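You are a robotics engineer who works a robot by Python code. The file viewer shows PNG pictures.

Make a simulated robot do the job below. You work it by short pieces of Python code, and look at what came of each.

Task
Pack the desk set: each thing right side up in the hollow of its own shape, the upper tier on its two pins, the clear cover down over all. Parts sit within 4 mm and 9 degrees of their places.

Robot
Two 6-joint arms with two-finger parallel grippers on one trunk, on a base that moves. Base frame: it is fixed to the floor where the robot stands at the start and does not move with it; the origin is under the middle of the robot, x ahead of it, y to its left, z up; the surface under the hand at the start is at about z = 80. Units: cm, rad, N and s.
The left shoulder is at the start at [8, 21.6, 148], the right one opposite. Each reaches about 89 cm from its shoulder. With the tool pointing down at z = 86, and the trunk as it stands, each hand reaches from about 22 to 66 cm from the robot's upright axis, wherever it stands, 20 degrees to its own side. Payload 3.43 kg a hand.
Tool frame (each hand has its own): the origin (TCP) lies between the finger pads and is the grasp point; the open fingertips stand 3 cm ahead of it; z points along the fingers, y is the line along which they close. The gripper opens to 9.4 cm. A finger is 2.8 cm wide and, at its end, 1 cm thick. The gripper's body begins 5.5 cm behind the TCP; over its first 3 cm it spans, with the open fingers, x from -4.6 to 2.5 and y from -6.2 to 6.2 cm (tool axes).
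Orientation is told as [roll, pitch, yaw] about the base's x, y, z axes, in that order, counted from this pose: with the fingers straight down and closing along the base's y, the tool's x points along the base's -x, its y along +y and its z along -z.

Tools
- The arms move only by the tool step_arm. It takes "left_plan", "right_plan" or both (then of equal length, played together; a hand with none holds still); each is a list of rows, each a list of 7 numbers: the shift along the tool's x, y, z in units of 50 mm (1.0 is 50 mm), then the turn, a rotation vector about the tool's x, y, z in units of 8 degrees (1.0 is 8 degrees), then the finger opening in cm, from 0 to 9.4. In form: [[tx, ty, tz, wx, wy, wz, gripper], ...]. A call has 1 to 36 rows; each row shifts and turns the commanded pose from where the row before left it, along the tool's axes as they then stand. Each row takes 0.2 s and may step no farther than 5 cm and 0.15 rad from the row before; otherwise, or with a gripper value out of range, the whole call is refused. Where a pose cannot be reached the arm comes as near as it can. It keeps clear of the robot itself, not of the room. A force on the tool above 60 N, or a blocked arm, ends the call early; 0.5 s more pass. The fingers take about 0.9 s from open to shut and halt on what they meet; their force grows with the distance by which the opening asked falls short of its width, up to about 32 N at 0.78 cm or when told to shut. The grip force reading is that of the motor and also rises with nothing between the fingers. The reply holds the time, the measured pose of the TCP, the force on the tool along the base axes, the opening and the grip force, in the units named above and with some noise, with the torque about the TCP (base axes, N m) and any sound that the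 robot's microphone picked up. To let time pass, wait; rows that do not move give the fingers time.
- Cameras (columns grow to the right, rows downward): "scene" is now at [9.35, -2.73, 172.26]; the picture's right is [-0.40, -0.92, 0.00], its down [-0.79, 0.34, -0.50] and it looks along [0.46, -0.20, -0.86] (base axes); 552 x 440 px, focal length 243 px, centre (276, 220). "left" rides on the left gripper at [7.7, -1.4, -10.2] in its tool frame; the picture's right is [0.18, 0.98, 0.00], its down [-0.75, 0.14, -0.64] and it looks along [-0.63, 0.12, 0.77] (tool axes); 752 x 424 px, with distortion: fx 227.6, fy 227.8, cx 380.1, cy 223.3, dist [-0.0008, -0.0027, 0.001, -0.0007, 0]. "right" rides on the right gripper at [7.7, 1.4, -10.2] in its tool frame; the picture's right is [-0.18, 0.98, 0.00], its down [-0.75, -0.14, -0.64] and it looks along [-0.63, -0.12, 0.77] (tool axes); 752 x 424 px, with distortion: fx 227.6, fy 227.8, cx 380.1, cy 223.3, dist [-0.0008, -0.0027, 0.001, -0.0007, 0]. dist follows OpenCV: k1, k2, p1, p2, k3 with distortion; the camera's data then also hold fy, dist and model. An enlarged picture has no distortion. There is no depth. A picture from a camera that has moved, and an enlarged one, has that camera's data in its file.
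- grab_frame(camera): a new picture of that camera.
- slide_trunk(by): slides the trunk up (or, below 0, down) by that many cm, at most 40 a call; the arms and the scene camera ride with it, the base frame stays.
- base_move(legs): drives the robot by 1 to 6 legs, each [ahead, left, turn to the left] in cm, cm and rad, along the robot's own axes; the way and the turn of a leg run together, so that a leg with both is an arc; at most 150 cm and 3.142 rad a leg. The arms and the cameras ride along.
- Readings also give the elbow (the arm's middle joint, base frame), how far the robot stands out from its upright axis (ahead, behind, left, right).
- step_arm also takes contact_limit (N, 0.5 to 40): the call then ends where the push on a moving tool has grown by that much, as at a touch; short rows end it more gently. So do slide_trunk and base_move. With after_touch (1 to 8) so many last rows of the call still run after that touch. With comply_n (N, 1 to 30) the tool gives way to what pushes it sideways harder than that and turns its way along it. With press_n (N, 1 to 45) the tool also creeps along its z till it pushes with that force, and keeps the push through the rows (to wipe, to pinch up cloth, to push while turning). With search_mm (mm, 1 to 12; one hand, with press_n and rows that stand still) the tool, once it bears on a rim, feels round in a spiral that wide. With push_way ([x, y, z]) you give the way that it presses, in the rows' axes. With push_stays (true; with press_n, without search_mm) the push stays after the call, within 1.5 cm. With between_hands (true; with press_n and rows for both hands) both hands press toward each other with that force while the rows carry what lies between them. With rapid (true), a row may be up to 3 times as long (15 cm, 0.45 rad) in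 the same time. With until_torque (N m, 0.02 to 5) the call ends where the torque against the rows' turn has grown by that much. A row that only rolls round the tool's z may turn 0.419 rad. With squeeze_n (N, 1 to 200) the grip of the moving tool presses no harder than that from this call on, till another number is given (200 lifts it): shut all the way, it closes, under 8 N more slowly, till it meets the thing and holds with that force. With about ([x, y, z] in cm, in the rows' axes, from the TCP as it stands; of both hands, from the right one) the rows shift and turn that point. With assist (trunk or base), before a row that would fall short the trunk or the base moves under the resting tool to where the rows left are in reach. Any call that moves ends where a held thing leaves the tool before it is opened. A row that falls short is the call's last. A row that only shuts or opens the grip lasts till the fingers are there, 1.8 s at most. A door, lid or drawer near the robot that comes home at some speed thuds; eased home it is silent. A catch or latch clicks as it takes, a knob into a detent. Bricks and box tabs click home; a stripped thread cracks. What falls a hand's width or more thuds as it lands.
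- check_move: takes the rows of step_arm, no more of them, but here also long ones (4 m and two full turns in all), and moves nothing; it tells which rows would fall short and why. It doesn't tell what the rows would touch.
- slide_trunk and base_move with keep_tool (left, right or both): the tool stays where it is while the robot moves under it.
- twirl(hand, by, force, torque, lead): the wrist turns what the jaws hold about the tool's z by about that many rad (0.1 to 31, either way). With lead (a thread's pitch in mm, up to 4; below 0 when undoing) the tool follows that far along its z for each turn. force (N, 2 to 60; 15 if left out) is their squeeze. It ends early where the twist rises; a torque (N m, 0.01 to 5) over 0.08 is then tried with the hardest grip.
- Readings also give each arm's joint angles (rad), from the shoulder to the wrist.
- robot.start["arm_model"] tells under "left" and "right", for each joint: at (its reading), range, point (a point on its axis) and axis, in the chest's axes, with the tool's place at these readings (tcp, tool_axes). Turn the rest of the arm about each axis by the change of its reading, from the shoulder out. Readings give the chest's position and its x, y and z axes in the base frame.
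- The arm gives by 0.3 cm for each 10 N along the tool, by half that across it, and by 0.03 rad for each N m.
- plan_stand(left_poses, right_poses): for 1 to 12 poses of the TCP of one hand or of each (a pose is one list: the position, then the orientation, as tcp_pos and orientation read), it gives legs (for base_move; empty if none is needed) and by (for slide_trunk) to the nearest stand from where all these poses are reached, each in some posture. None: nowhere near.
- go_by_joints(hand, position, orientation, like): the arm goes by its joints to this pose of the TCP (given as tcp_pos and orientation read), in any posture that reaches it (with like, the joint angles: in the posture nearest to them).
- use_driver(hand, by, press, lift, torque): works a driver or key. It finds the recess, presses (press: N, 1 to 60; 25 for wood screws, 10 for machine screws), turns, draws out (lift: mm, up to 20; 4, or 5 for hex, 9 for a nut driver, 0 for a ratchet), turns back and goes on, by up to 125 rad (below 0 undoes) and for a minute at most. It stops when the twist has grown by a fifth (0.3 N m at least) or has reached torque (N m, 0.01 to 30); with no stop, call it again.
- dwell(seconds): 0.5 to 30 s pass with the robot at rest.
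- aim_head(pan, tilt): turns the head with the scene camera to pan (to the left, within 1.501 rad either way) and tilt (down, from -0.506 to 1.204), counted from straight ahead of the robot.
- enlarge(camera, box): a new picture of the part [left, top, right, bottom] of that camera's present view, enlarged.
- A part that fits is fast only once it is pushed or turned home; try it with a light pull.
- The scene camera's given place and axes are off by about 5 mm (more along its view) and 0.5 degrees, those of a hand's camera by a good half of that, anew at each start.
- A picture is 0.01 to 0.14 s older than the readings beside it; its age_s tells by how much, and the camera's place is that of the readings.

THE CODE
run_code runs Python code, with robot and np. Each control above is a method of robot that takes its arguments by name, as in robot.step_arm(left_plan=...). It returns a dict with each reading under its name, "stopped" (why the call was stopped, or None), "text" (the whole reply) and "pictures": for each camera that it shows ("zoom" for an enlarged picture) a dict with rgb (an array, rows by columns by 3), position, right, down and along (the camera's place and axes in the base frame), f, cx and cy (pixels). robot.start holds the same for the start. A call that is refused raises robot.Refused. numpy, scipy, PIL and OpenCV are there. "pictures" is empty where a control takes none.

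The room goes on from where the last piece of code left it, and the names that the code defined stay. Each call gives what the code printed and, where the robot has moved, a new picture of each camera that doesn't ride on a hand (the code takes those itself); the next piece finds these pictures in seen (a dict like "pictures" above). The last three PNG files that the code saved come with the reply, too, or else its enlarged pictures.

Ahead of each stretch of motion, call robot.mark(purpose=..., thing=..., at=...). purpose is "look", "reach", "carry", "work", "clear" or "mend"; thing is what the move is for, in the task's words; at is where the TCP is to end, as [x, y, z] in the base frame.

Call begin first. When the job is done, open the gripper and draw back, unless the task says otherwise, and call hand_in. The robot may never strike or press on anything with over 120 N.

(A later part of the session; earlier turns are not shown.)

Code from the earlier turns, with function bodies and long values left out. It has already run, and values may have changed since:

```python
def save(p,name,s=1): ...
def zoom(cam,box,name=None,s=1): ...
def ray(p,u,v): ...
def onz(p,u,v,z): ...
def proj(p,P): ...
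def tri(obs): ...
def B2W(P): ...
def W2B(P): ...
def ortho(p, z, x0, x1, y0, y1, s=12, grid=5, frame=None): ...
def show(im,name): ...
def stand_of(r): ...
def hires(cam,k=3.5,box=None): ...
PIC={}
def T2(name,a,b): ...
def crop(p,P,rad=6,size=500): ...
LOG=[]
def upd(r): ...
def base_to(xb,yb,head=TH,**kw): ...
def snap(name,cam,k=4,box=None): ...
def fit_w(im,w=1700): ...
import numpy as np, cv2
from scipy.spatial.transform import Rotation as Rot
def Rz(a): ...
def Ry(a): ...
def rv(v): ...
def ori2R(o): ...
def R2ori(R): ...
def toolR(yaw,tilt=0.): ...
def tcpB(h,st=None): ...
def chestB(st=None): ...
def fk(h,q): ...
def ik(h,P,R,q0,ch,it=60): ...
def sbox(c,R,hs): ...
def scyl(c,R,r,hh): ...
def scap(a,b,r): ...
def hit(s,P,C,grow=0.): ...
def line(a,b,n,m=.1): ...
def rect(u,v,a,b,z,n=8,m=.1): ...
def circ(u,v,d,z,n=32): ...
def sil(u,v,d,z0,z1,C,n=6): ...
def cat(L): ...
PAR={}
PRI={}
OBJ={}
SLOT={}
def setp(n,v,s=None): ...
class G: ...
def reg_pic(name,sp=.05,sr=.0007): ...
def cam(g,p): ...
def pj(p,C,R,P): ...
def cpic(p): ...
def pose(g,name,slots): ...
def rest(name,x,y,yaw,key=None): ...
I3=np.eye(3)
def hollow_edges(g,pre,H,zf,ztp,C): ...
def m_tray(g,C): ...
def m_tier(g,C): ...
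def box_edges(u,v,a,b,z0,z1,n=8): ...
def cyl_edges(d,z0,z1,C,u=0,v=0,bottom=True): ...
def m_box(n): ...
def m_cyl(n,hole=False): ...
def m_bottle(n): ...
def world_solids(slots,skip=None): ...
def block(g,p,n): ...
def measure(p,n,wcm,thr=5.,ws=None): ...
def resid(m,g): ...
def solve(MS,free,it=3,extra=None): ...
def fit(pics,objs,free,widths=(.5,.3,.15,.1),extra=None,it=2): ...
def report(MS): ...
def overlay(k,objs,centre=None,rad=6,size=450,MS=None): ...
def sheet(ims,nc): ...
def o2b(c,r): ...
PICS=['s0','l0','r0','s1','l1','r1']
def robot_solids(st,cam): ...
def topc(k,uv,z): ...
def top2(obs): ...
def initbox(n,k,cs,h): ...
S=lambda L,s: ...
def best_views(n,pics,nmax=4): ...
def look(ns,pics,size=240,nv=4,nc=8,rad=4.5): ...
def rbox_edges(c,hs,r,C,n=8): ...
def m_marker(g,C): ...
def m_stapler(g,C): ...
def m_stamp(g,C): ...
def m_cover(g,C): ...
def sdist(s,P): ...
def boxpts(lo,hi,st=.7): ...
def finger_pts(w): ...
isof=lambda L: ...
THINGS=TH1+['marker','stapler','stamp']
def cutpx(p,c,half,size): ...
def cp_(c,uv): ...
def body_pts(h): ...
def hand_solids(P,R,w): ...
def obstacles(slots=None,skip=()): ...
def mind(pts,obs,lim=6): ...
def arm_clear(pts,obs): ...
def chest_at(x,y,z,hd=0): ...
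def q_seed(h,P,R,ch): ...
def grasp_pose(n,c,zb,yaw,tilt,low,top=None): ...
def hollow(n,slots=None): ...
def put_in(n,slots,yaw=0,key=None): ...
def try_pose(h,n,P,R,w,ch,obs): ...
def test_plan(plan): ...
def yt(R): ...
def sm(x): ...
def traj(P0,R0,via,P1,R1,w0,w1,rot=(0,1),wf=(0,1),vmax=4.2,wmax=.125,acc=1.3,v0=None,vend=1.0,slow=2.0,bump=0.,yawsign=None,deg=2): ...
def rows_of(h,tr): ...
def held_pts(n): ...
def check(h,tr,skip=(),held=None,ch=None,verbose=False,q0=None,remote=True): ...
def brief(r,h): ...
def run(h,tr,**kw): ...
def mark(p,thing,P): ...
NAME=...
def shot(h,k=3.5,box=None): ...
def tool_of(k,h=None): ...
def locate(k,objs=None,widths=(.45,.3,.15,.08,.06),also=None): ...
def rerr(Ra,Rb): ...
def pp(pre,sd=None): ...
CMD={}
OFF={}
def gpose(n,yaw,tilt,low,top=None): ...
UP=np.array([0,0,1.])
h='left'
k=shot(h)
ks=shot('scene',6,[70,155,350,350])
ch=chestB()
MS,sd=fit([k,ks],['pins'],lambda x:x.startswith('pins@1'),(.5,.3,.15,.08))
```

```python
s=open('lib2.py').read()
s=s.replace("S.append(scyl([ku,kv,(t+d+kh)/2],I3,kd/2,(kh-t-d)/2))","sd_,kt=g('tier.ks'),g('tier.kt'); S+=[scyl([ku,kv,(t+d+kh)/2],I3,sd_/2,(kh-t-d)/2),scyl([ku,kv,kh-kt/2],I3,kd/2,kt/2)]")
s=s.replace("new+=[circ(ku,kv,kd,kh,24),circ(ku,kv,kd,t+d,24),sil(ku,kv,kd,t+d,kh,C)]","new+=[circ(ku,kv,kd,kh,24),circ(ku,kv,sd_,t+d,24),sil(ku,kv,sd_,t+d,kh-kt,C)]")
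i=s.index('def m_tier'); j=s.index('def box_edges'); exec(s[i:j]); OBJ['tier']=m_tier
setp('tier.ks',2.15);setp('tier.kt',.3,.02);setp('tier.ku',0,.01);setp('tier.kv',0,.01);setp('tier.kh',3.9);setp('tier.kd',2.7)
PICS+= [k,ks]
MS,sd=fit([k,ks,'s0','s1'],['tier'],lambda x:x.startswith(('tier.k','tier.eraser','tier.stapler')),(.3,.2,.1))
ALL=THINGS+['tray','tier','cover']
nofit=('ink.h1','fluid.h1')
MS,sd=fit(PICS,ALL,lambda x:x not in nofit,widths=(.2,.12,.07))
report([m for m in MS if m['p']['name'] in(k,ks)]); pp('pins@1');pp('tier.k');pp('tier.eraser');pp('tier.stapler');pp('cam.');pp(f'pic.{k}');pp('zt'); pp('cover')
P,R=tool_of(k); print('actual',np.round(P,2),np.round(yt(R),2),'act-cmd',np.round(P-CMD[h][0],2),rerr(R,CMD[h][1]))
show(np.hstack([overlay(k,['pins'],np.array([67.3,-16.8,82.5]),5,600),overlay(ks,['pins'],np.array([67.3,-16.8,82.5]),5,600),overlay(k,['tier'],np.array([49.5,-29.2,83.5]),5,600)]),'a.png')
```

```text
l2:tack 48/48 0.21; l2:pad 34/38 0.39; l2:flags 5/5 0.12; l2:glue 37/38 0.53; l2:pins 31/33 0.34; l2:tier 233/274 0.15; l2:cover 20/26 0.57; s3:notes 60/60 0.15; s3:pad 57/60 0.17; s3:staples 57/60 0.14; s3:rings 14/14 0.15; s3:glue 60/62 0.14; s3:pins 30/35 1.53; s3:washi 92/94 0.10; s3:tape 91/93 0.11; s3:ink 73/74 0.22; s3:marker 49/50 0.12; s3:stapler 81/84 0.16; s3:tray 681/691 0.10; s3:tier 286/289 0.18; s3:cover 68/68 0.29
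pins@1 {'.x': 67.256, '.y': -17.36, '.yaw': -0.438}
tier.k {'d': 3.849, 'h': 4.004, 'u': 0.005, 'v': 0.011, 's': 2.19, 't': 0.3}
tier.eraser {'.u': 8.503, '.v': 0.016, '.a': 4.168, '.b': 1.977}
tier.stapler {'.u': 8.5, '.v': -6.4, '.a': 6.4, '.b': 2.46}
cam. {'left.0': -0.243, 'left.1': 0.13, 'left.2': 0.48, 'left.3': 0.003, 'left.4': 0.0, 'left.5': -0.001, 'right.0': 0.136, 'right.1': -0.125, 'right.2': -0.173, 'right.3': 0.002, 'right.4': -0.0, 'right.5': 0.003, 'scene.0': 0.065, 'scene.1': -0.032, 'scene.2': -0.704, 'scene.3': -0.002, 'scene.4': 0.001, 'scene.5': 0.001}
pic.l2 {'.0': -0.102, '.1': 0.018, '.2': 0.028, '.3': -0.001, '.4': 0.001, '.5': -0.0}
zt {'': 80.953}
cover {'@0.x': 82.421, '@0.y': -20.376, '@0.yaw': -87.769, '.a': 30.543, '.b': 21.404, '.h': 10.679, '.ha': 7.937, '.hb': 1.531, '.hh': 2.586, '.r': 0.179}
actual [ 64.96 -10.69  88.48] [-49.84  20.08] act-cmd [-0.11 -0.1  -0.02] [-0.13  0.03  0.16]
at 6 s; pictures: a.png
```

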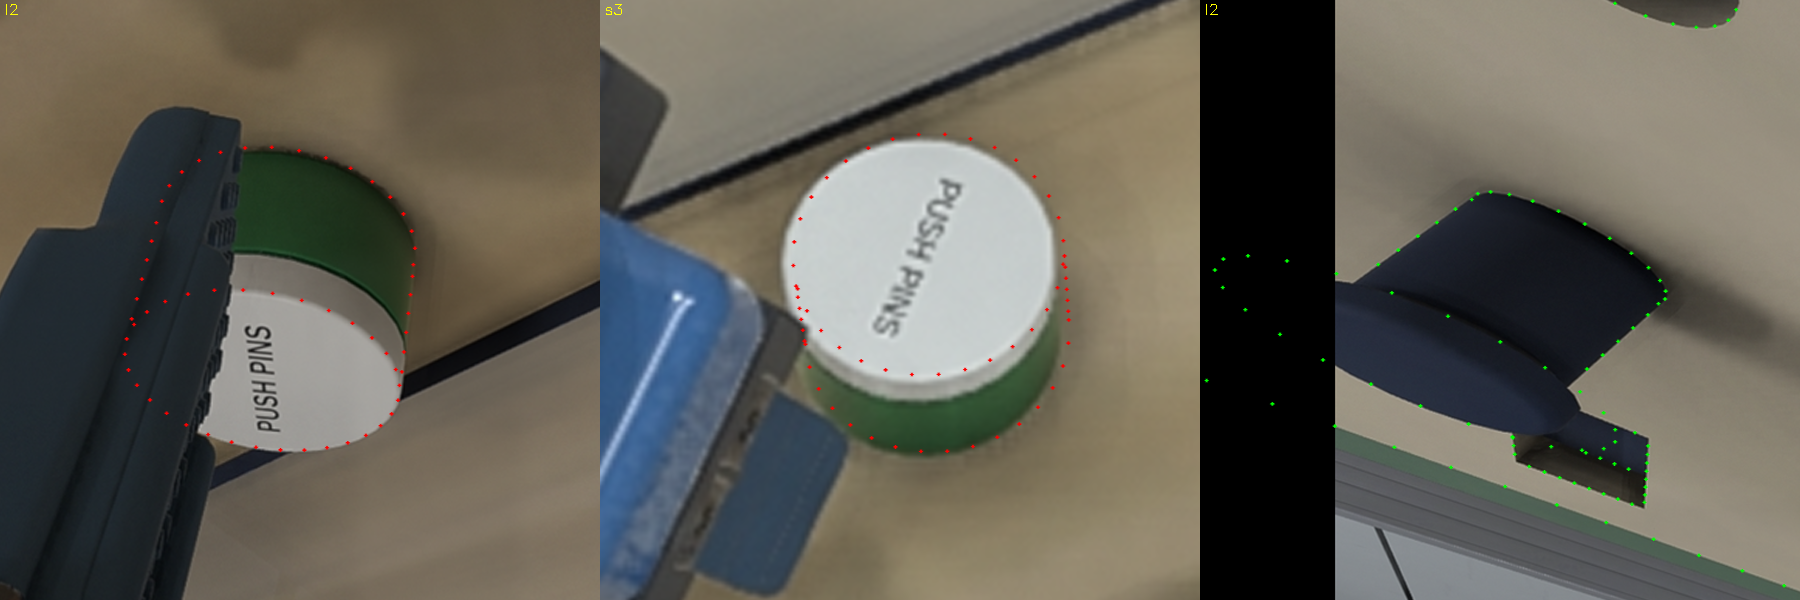

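```python
src=r'''
def torus_sil(d,z,r,C,top,n=32):
    t=(np.arange(n)+.5)*2*np.pi/n; er=np.c_[np.cos(t),np.sin(t),np.zeros(n)]; c=er*(d/2-r)+[0,0,z-r if top else z+r]; w=C-c
    wr=(w*er).sum(1); al=np.arctan2(-wr,w[:,2]); V=(al>.05) if top else (al<-.05)
    return (c+r*(np.cos(al)[:,None]*er+np.sin(al)[:,None]*[0,0,1.]),np.c_[-er[:,1],er[:,0],np.zeros(n)]),V
def near_circ(d,z,C,n=32):
    e=circ(0,0,d,z,n); w=C-e[0]; return e,((w[:,:2]*e[0][:,:2]).sum(1)/(d/2)/np.linalg.norm(w,axis=1))>.12
def m_tub(n):
    def f(g,C):
        a,ab,h,hl,r,rb=[g(n+'.'+k) for k in('a','ab','h','hl','r','rb')]
        L=[torus_sil(a,h,r,C,1),torus_sil(ab,0,rb,C,0),near_circ(a-.03,hl,C),(sil(0,0,a,hl,h-r,C,4),np.ones(8,bool)),(sil(0,0,ab,rb,hl-.15,C,5),np.ones(10,bool))]
        return (*cat([l[0] for l in L]),np.concatenate([l[1] for l in L]),[scyl([0,0,h/2],I3,min(a,ab)/2-.3*r,h/2-.3*r)])
    return f
def m_bottle(n):
    def f(g,C):
        a,h1,h,cd,r,rb,rs=[g(n+'.'+k) for k in('a','h1','h','cd','r','rb','rs')]
        L=[torus_sil(cd,h,r,C,1),torus_sil(a,0,rb,C,0),torus_sil(a,h1,rs,C,1),(sil(0,0,a,rb,h1-rs,C,6),np.ones(12,bool)),(sil(0,0,cd,h-1.1,h-r,C,5),np.ones(10,bool))]
        return (*cat([l[0] for l in L]),np.concatenate([l[1] for l in L]),[scyl([0,0,h1/2],I3,a/2-.3*rs,h1/2-.3*rs),scyl([0,0,(h+h1)/2],I3,cd/2-.3*r,(h-h1)/2-.3*r)])
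    return f
'''
open('lib6.py','w').write(src); exec(src)
for n_,(a,hh,hl) in dict(pins=(4.5,2.97,2.3),rings=(2.9,2.17,1.6),glue=(3.2,3.97,2.9)).items():
    OBJ[n_]=m_tub(n_); setp(n_+'.a',a,.05);setp(n_+'.ab',a-.03,.1);setp(n_+'.h',hh,.1);setp(n_+'.hl',hl);setp(n_+'.r',.12,.06);setp(n_+'.rb',.12,.06)
for n_,a in(('ink',3.8),('fluid',2.6)):
    OBJ[n_]=m_bottle(n_); setp(n_+'.a',a,.03);setp(n_+'.r',.12,.05);setp(n_+'.rb',.2,.1);setp(n_+'.rs',.35,.15)
setp('tier.kd',2.8,.03); setp('tier.kh',4.0,.05); PAR['pins@1.y']=-17.2
RD=['pins','rings','glue','ink','fluid']
MS,sd=fit(PICS,RD,lambda x:x.endswith(('.hl','.h1')),(.3,.2,.1))
MS,sd=fit(PICS,RD,lambda x:x.split('.')[0].split('@')[0] in RD,(.15,.1,.07))
MS,sd=fit(PICS,ALL,lambda x:True,widths=(.1,.07))
report([m for m in MS if m['n'] in RD])
for n_ in RD+['tier.k','zt']: pp(n_)
show(look(RD,PICS,320,3,6,3.6),'a.png')
show(np.hstack([overlay(k,['pins'],np.array([67.3,-16.8,82.5]),5,600),overlay(ks,['pins'],np.array([67.3,-16.8,82.5]),5,600),overlay(k,['tier'],np.array([49.5,-29.2,83.5]),5,600)]),'b.png')
```

```text
s0:rings 63/63 0.15; s0:glue 12/12 0.33; s0:ink 60/60 0.16; s0:fluid 57/58 0.15; l0:rings 59/63 0.15; l0:glue 35/35 0.17; l0:fluid 34/35 0.13; r0:rings 44/45 0.15; r0:pins 57/60 0.17; r0:fluid 14/14 0.17; s1:rings 61/61 0.14; s1:glue 64/64 0.13; s1:pins 59/60 0.13; s1:ink 17/17 0.19; s1:fluid 22/23 0.13; l1:rings 51/51 0.15; l1:glue 51/51 0.11; l1:pins 38/38 0.25; r1:rings 45/47 0.29; r1:glue 63/63 0.12; r1:pins 58/58 0.21; l2:glue 40/42 0.19; l2:pins 34/35 0.57; s3:rings 15/15 0.14; s3:glue 64/64 0.12; s3:pins 31/35 1.38; s3:ink 64/64 0.17
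pins {'.a': 4.491, '.h': 3.008, '@0.x': 65.579, '@0.y': -11.059, '@0.yaw': 1.694, '@tmp.x': -0.001, '@tmp.y': 6.401, '@tmp.z': 0.0, '@tmp.rx': 0.0, '@tmp.ry': 0.0, '@tmp.yaw': 0.0, '@1.x': 67.252, '@1.y': -17.342, '@1.yaw': -0.411, '.ab': 4.482, '.hl': 2.221, '.r': 0.154, '.rb': 0.091}
rings {'.a': 2.884, '.h': 2.202, '@0.x': 66.463, '@0.y': 10.292, '@0.yaw': -0.063, '@tmp.x': -8.499, '@tmp.y': 0.025, '@tmp.z': 0.0, '@tmp.rx': 0.0, '@tmp.ry': 0.0, '@tmp.yaw': 0.0, '.ab': 2.873, '.hl': 1.638, '.r': 0.118, '.rb': 0.086}
glue {'.a': 3.179, '.h': 3.981, '@0.x': 91.215, '@0.y': 8.183, '@0.yaw': -0.568, '@tmp.x': -8.502, '@tmp.y': -6.403, '@tmp.z': 0.0, '@tmp.rx': 0.0, '@tmp.ry': 0.0, '@tmp.yaw': 0.0, '.ab': 3.145, '.hl': 2.935, '.r': 0.105, '.rb': 0.066}
ink {'@0.x': 91.998, '@0.y': 43.402, '@0.yaw': -0.029, '.a': 3.769, '.h1': 2.958, '.h': 4.666, '.cd': 2.163, '@tmp.x': 8.504, '@tmp.y': -6.401, '@tmp.z': 0.0, '@tmp.rx': 0.0, '@tmp.ry': 0.0, '@tmp.yaw': 0.0, '.r': 0.119, '.rb': 0.188, '.rs': 0.357}
fluid {'@0.x': 43.748, '@0.y': 22.299, '@0.yaw': 0.072, '.a': 2.596, '.h1': 3.27, '.h': 4.999, '.cd': 1.788, '@tmp.x': 0.001, '@tmp.y': -0.001, '@tmp.z': 0.0, '@tmp.rx': 0.0, '@tmp.ry': 0.0, '@tmp.yaw': 0.0, '.r': 0.121, '.rb': 0.151, '.rs': 0.346}
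tier.k {'d': 2.802, 'h': 4.01, 'u': 0.005, 'v': 0.012, 's': 2.19, 't': 0.3}
zt {'': 80.953}
at 6 s; pictures: a.png, b.png
```

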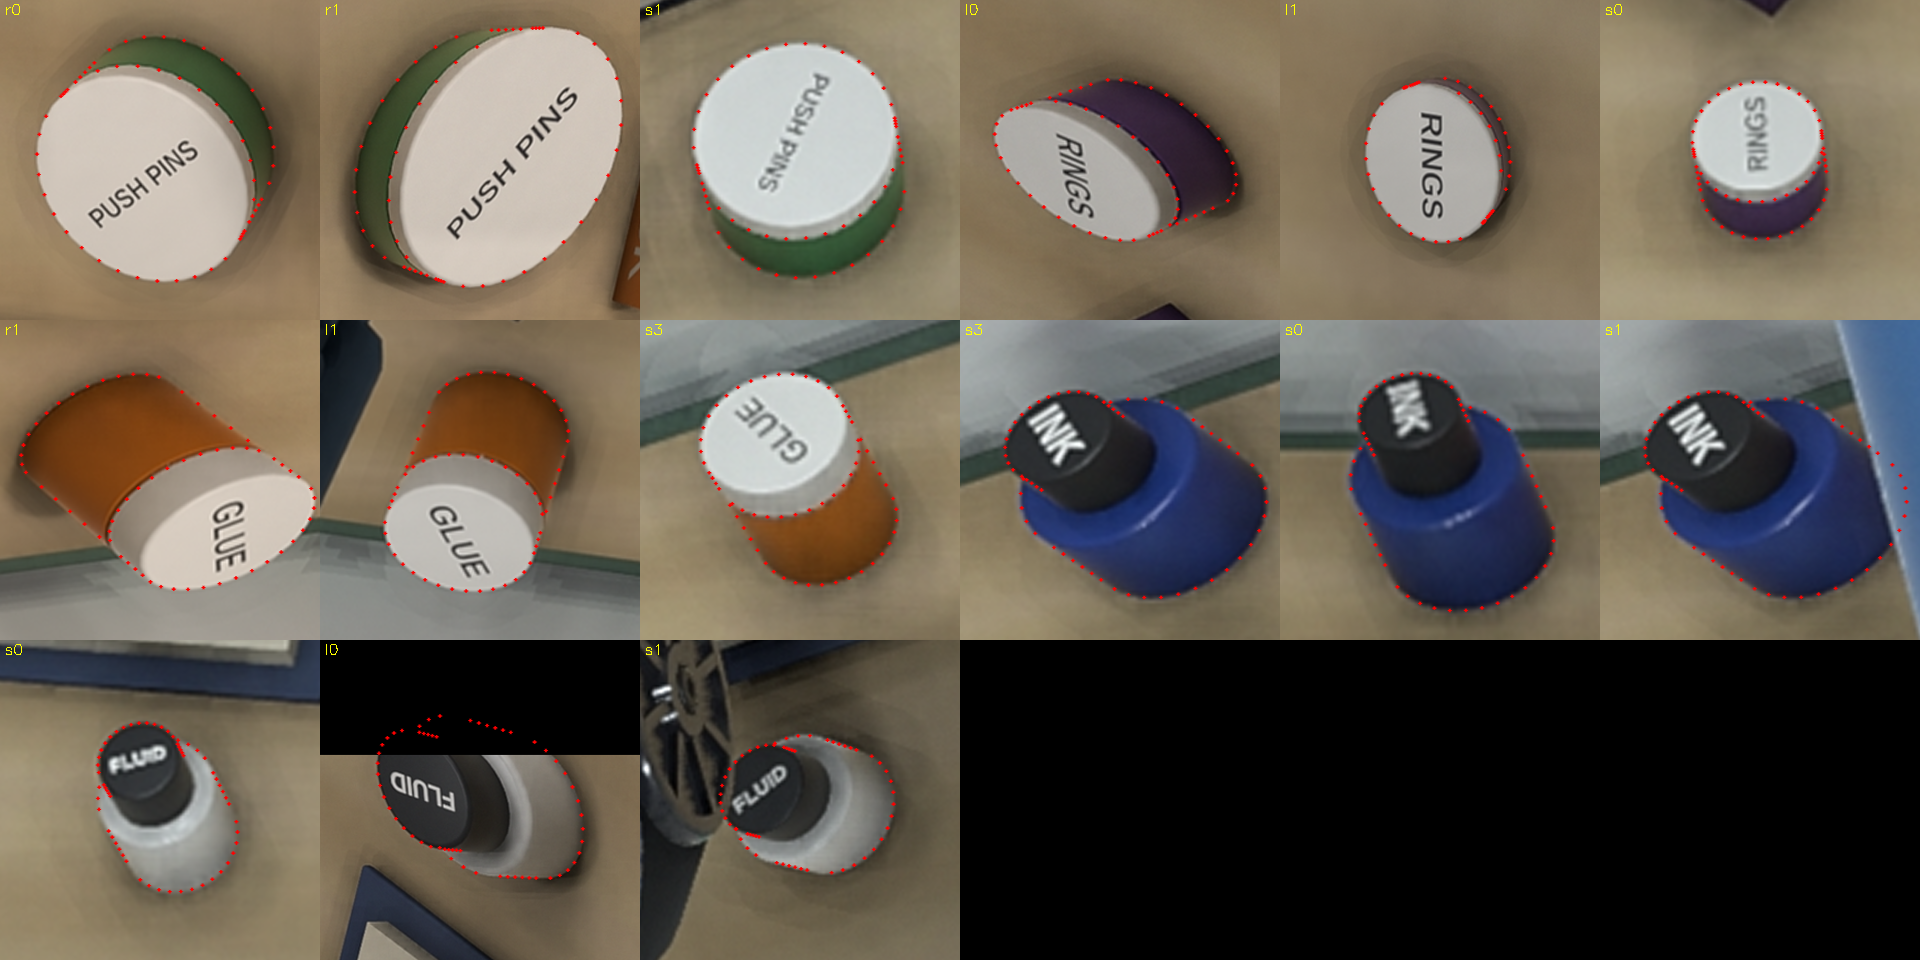

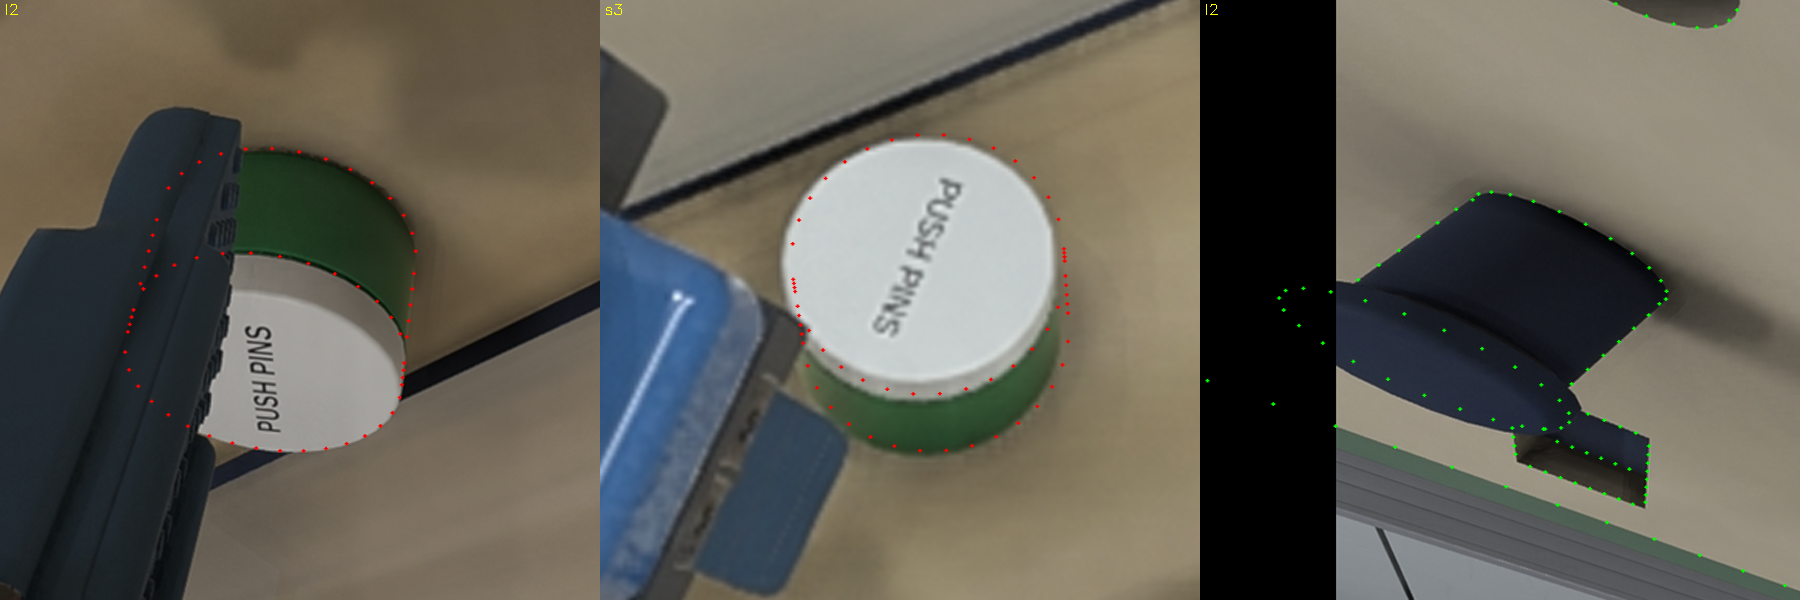

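```python
def free_slot(n,P,R,key,sp=None,sr=None):
    yaw=np.degrees(np.arctan2(R[1,0],R[0,0])); e=np.degrees(Rot.from_matrix(R@Rz(-np.radians(yaw))).as_rotvec())
    for k_,v in zip(('x','y','z'),P): setp(f'{key}.{k_}',v,sp)
    for k_,v in zip(('rx','ry','yaw'),(e[0],e[1],yaw+e[2])): setp(f'{key}.{k_}',v,sr)
    return ('free',key)
sl=free_slot('pins',[67.25,-17.2,81.],I3,'pins@f')
for kk in(k,ks): PIC[kk]['slots']['pins']=sl
MS,sd=fit([k,ks],['pins'],lambda x:x.startswith('pins@f'),(.3,.2,.1,.07)); report(MS); pp('pins@f',sd)
PAR['tier.kh']=4.2;PRI['tier.kh']=(4.2,.3)
MS,sd=fit([k,'s0'],['tier'],lambda x:x.startswith('tier.k'),(.1,.07)); pp('tier.k',sd)
show(np.hstack([overlay(k,['pins'],np.array([67.3,-16.8,82.5]),5,600),overlay(ks,['pins'],np.array([67.3,-16.8,82.5]),5,600),overlay(k,['tier'],np.array([49.5,-29.2,83.5]),5,600)]),'b.png')
```

```text
l2:pins 34/35 0.38; s3:pins 34/35 0.81
pins@f {'.x': '67.028~0.046', '.y': '-17.154~0.035', '.z': '81.166~0.039', '.rx': '0.090~0.517', '.ry': '1.346~0.670', '.yaw': '4.374~9.995'}
tier.k {'d': '2.793~0.029', 'h': '4.191~0.018', 'u': '0.005~0.009', 'v': '0.010~0.005', 's': '2.190~0.012', 't': '0.300~0.020'}
at 6 s; pictures: b.png
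```

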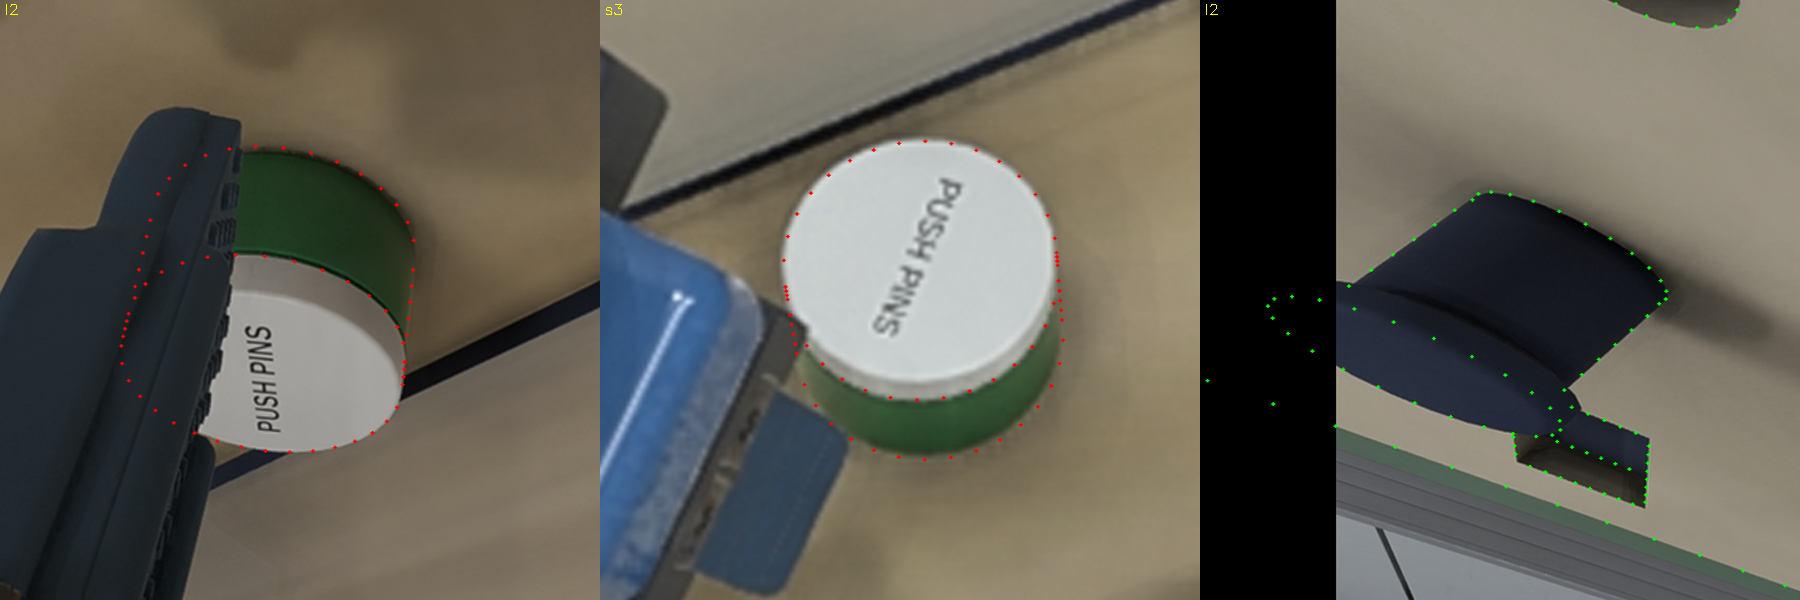

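```python
def box_for(h,P,half):
    g=robot.grab_frame(camera=h)['pictures'][h]; c=proj(g,B2W(P)); return [c[0]-half[0],c[1]-half[1],c[0]+half[0],c[1]+half[1]]
c=np.array([67.2,-17.2,82.5])
a=hires('scene',6,box_for('scene',c,(20,20))); b=hires('left',6,box_for('left',c,(30,30)))
show(sheet([crop(PIC[ks],c,4,600)['rgb'],crop(a,c,4,600)['rgb'],crop(PIC['s1'],[65.6,-11.05,82.5],4,600)['rgb'],crop(PIC[k],c,4,600)['rgb'],crop(b,c,4,600)['rgb']],3),'a.png')
print(a['position'],PIC[ks]['position'],b['position'],PIC[k]['position'])
```

```text
[ 19.59 -13.43 172.26] [ 19.59 -13.43 172.26] [ 51.23 -25.07  95.44] [ 51.23 -25.07  95.44]
at 6 s; pictures: a.png
```

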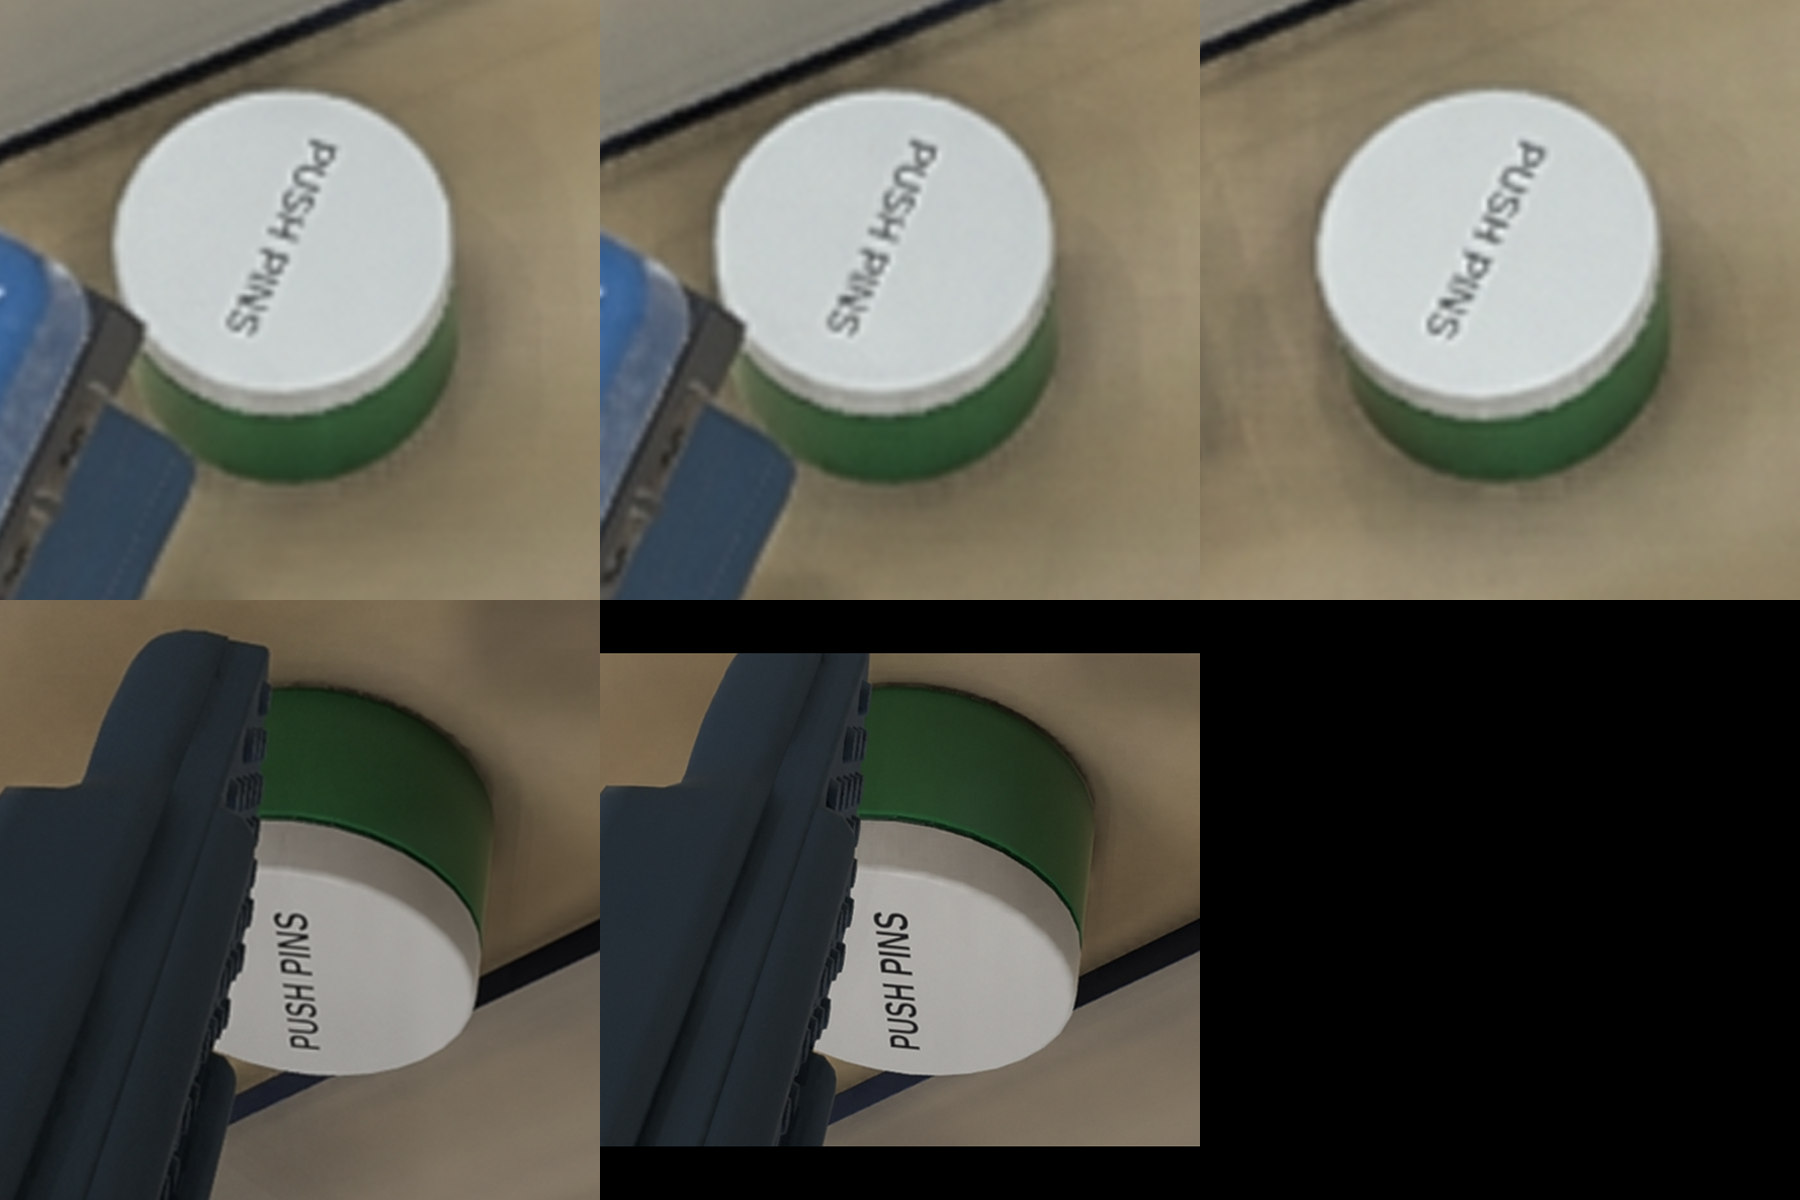

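```python
print([robot.grab_frame(camera=c_)['pictures'][c_]['age_s'] for c_ in('scene','left')])
r=upd(robot.dwell(seconds=0.5)); brief(r,'left')
print([robot.grab_frame(camera=c_)['pictures'][c_]['age_s'] for c_ in('scene','left')])
rest('pins',67.2,-17.3,0,'pins@2')
k4=shot('left'); k5=shot('scene',6,[180,200,330,320])
NOP=[n_ for n_ in ALL if n_!='pins']
for kk in(k4,k5):
    locate(kk,NOP); MS,sd=fit([kk],['pins'],lambda x:x.startswith('pins@2'),(.6,.4,.2,.1,.07)); report(MS); pp('pins@2')
for kk in(k,ks): PIC[kk]['slots']['pins']=None
P,R=tool_of(k4); print('actual',np.round(P,2),np.round(yt(R),2),'act-cmd',np.round(P-CMD[h][0],2),rerr(R,CMD[h][1]))
show(np.hstack([overlay(k4,['pins'],np.array([67.3,-16.8,82.5]),5,600),overlay(k5,['pins'],np.array([67.3,-16.8,82.5]),5,600)]),'b.png')
```

```text
[0.125, 0.096]
t=6.5 stopped=None tcp=[ 64.91 -10.36  88.67] cmd=[ 65.07 -10.59  88.5 ] yt=[-49.64  20.17] F=[0.9, -0.2, -0.2] w=5.37 g=0.0 chest=148.0
[0.1, 0.105]
l4:tack 48/48 0.25; l4:pad 34/38 0.25; l4:flags 11/11 0.07; l4:glue 39/42 0.18; l4:tier 248/292 0.16; l4:cover 20/26 0.31
l4:pins 29/29 0.21
pins@2 {'.x': 67.544, '.y': -18.4, '.yaw': 4.166}
s5:pad 56/60 0.19; s5:staples 57/60 0.13; s5:rings 14/14 0.12; s5:glue 64/64 0.13; s5:tier 286/289 0.19; s5:cover 12/12 1.32
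s5:pins 41/42 0.12
pins@2 {'.x': 67.555, '.y': -18.401, '.yaw': 4.174}
actual [ 64.99 -10.73  88.47] [-49.83  20.1 ] act-cmd [-0.07 -0.13 -0.03] [-0.13 -0.    0.17]
at 6 s; pictures: scene, b.png
```

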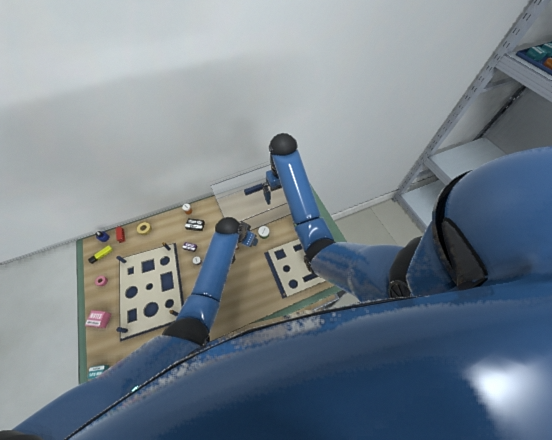

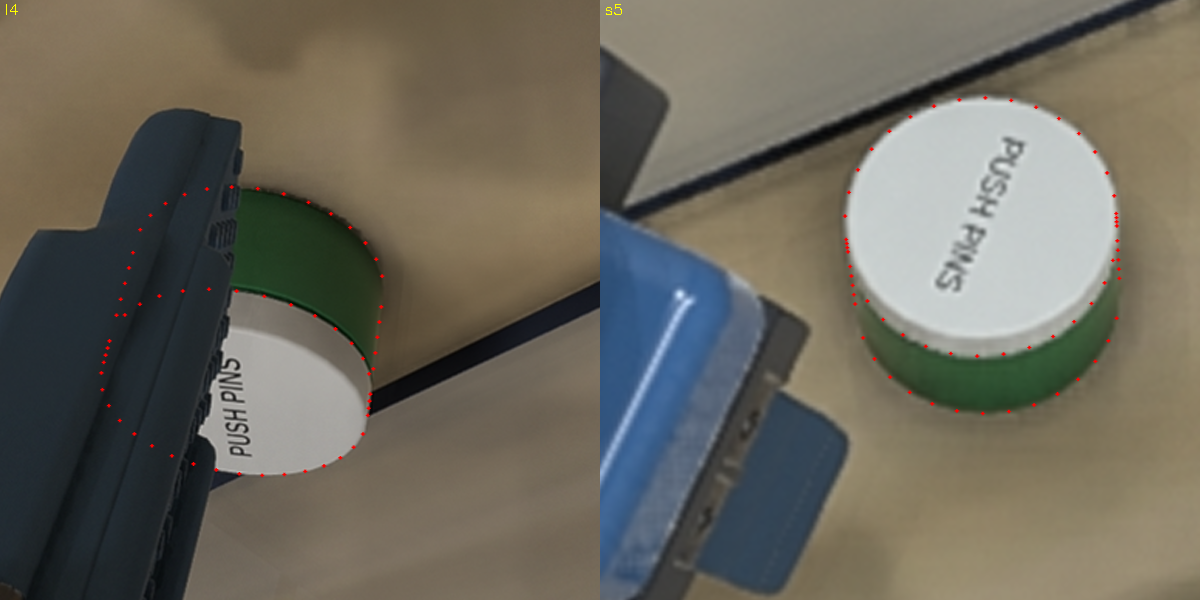

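```python
PICS+=[k4,k5]; n='pins'
for y in(-30,-22,-15):
  for t in (24,28):
    P,R=gpose('pins',y,t,1.3); print(y,t,try_pose('left','pins',P,R,5.7,ch,obstacles()))
GR=dict(yaw=-22,tilt=26,low=1.25)
def sync(h,k):
    P,R=tool_of(k); OFF[h]=P-CMD[h][0]; ROFF[h]=R@CMD[h][1].T
    print('actual',np.round(P,2),np.round(yt(R),2),'act-cmd',np.round(OFF[h],3),rerr(R,CMD[h][1]))
ROFF={'left':I3,'right':I3}; sync(h,k4)
Pg,Rg=gpose(n,**GR); Pp=Pg+UP*2.4-OFF[h]
P0,R0,w0=CMD[h]
tr=traj(P0,R0,[(P0+Pp)/2+[-1,0,.9]],Pp,Rg,w0,5.4,vend=2)
check(h,tr,verbose=True)
```

```text
-30 24 OK  ext 66.8 mg 0.62(j3) fing (0.53, 'cover') body (0.91, 'cover') arm (11.3, 'cover')
-30 28 OK  ext 66.2 mg 0.70(j3) fing (0.49, 'cover') body (1.28, 'cover') arm (11.7, 'cover')
-22 24 OK  ext 67.0 mg 0.59(j3) fing (0.89, 'cover') body (1.23, 'cover') arm (11.7, 'cover')
-22 28 OK  ext 66.5 mg 0.66(j3) fing (0.84, 'cover') body (1.72, 'cover') arm (12.2, 'cover')
-15 24 OK  ext 67.4 mg 0.53(j3) fing (1.25, 'cover') body (1.65, 'cover') arm (12.0, 'cover')
-15 28 OK  ext 66.9 mg 0.61(j3) fing (1.21, 'cover') body (2.2, 'cover') arm (12.5, 'cover')
actual [ 64.99 -10.73  88.47] [-49.83  20.1 ] act-cmd [-0.073 -0.133 -0.031] [-0.13 -0.    0.17]
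0 [ 65.  -11.3  88.6] [-50.  20.] 5.4 ik=-0.0- mg=0.88j5 ext=7.0- fing=1.7cover body=3.63cover arm=13.4cover other=5.26arm
1 [ 65.  -12.2  88.6] [-47.  21.] 5.4 ik=-0.0- mg=0.9j5 ext=6.7- fing=1.75cover body=3.78cover arm=13.6cover other=4.28arm
2 [ 65.2 -13.2  88.7] [-43.  21.] 5.4 ik=-0.0- mg=0.93j5 ext=6.5- fing=1.79cover body=3.91cover arm=13.8cover other=3.2arm
3 [ 65.4 -14.3  88.6] [-37.  23.] 5.4 ik=-0.0- mg=0.96j5 ext=6.0- fing=1.82cover body=4.0cover arm=14.1cover other=1.96arm
4 [ 65.7 -15.4  88.5] [-32.  24.] 5.4 ik=-0.0- mg=1.0j5 ext=5.4- fing=1.69cover body=4.03cover arm=14.2cover other=0.88arm
5 [ 66.  -16.2  88.4] [-27.  25.] 5.4 ik=-0.0- mg=0.96j3 ext=4.9- fing=1.4pins body=3.99cover arm=14.2cover other=0.61arm
6 [ 66.2 -16.8  88.3] [-25.  25.] 5.4 ik=-0.0- mg=0.91j3 ext=4.3- fing=1.17pins body=3.88cover arm=14.1cover other=0.76arm
7 [ 66.6 -17.6  88.1] [-22.  26.] 5.4 ik=-0.0- mg=0.85j3 ext=3.5- fing=1.01pins body=3.65cover arm=13.9cover other=0.2arm
8 [ 66.8 -18.1  87.9] [-22.  26.] 5.4 ik=-0.0- mg=0.8j3 ext=3.0- fing=0.92cover body=3.42cover arm=13.6cover other=-0.4arm
9 rows; ik -0.0 -@0 | mg 0.8 j3@8 | ext 3.0 -@8 | fing 0.92 cover@8 | body 3.42 cover@8 | arm 13.4 cover@0 | other -0.4 arm@8
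   every row is in reach
at 6 s; pictures: scene
```

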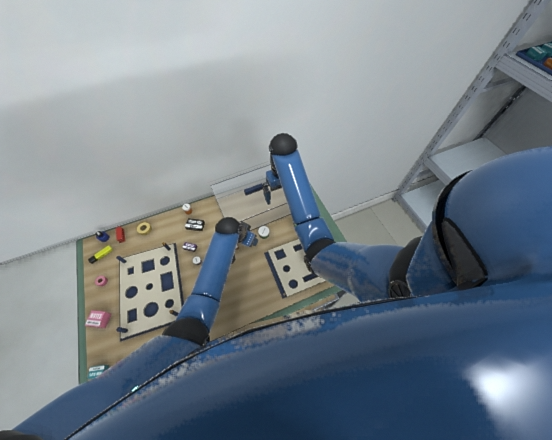

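```python
def yaw_of(n,slots=None):
    R=pose(G(),n,slots or SLOT)[1]; return np.degrees(np.arctan2(R[1,0],R[0,0]))
GRF=dict(yaw=yaw_of('flags')-90,tilt=13,low=.9)
Pf,Rf=gpose('flags',**GRF); Pq=Pf+UP*2.6
P0,R0,w0=CMD['right']
trR=traj(P0,R0,[Pq+[-1.5,0,8]],Pq,Rf,w0,6.7,rot=(0,.8),wf=(0,.6),vend=2)
check('right',trR)
mark('reach',NAME['flags'],Pf); r=run('right',trR)
check(h,tr)
```

```text
9 rows; ik -0.0 -@0 | mg 0.04 j5@0 | ext 10.6 -@8 | fing 1.87 flags@8 | body 2.81 cover@8 | arm 13.1 cover@8 | other 8.67 arm@0
   every row is in reach
t=8.8 stopped=None tcp=[ 66.3  -34.55  87.76] cmd=[ 66.43 -34.76  87.69] yt=[-13.38  12.83] F=[0.4, 0.6, 0.4] w=6.67 g=0.0 chest=148.0
   ["right joints allow a turn about the tool's z of: [2.967, -2.967]"]
9 rows; ik -0.0 -@0 | mg 0.8 j3@8 | ext 3.0 -@8 | fing 0.92 cover@8 | body 3.42 cover@8 | arm 13.4 cover@0 | other 4.7 arm@8
   every row is in reach
at 9 s; pictures: scene
```

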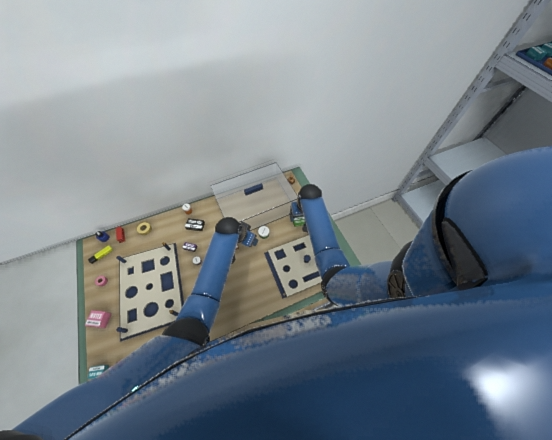

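```python
mark('reach',NAME[n],Pg); r=run(h,tr)
k6=shot('left'); k7=shot('right'); k8=shot('scene',6,[180,170,345,320])
for kk in(k6,k7,k8): locate(kk)
PICS+=[k6,k7,k8]
MS,sd=fit([k6,k7,k8,k4],['tier'],lambda x:x.startswith(('tier.k','tier.eraser','tier.stapler','tier.marker')),(.3,.2,.1))
pp('tier.stapler');pp('tier.marker');pp('tier.eraser')
sync('left',k6); sync('right',k7)
show(np.vstack([overlay(kk,[m for m in SLOT],None,size=1600) for kk in(k6,k7)]),'a.png')
show(overlay(k8,list(SLOT),None,size=1000),'b.png')
```

```text
t=11.0 stopped=None tcp=[ 66.56 -17.96  88.03] cmd=[ 66.9  -17.98  87.94] yt=[-22.23  25.9 ] F=[1.0, 0.8, -0.1] w=5.37 g=0.0 chest=147.99
   ["left joints allow a turn about the tool's z of: [3.316, -2.443]"]
l6:tier 16/16 0.22; l6:tack 60/60 0.27; l6:pad 60/60 0.39; l6:flags 53/57 0.42; l6:glue 25/26 0.16; l6:pins 58/60 0.35
r7:tier 38/43 0.63; r7:flags 48/48 0.30; r7:pins 40/41 0.64
s8:tray 3/3 0.07; s8:tier 346/355 0.21; s8:tack 6/6 0.15; s8:pad 57/60 0.20; s8:staples 57/60 0.15; s8:flags 17/18 0.27; s8:rings 61/61 0.12; s8:glue 64/64 0.14; s8:stamp 55/57 0.19; s8:cover 99/99 0.28
tier.stapler {'.u': 8.5, '.v': -6.4, '.a': 6.4, '.b': 2.46}
tier.marker {'.u': 0.0, '.v': -6.382, '.a': 8.933, '.b': 2.356}
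tier.eraser {'.u': 8.506, '.v': 0.018, '.a': 4.156, '.b': 1.976}
actual [ 66.97 -18.1   87.95] [-22.3   25.96] act-cmd [ 0.07  -0.127  0.003] [ 0.14 -0.02 -0.3 ]
actual [ 66.47 -34.73  87.7 ] [-13.45  12.83] act-cmd [0.042 0.032 0.009] [-0.05  0.19 -0.11]
at 11 s; pictures: scene, a.png, b.png
```

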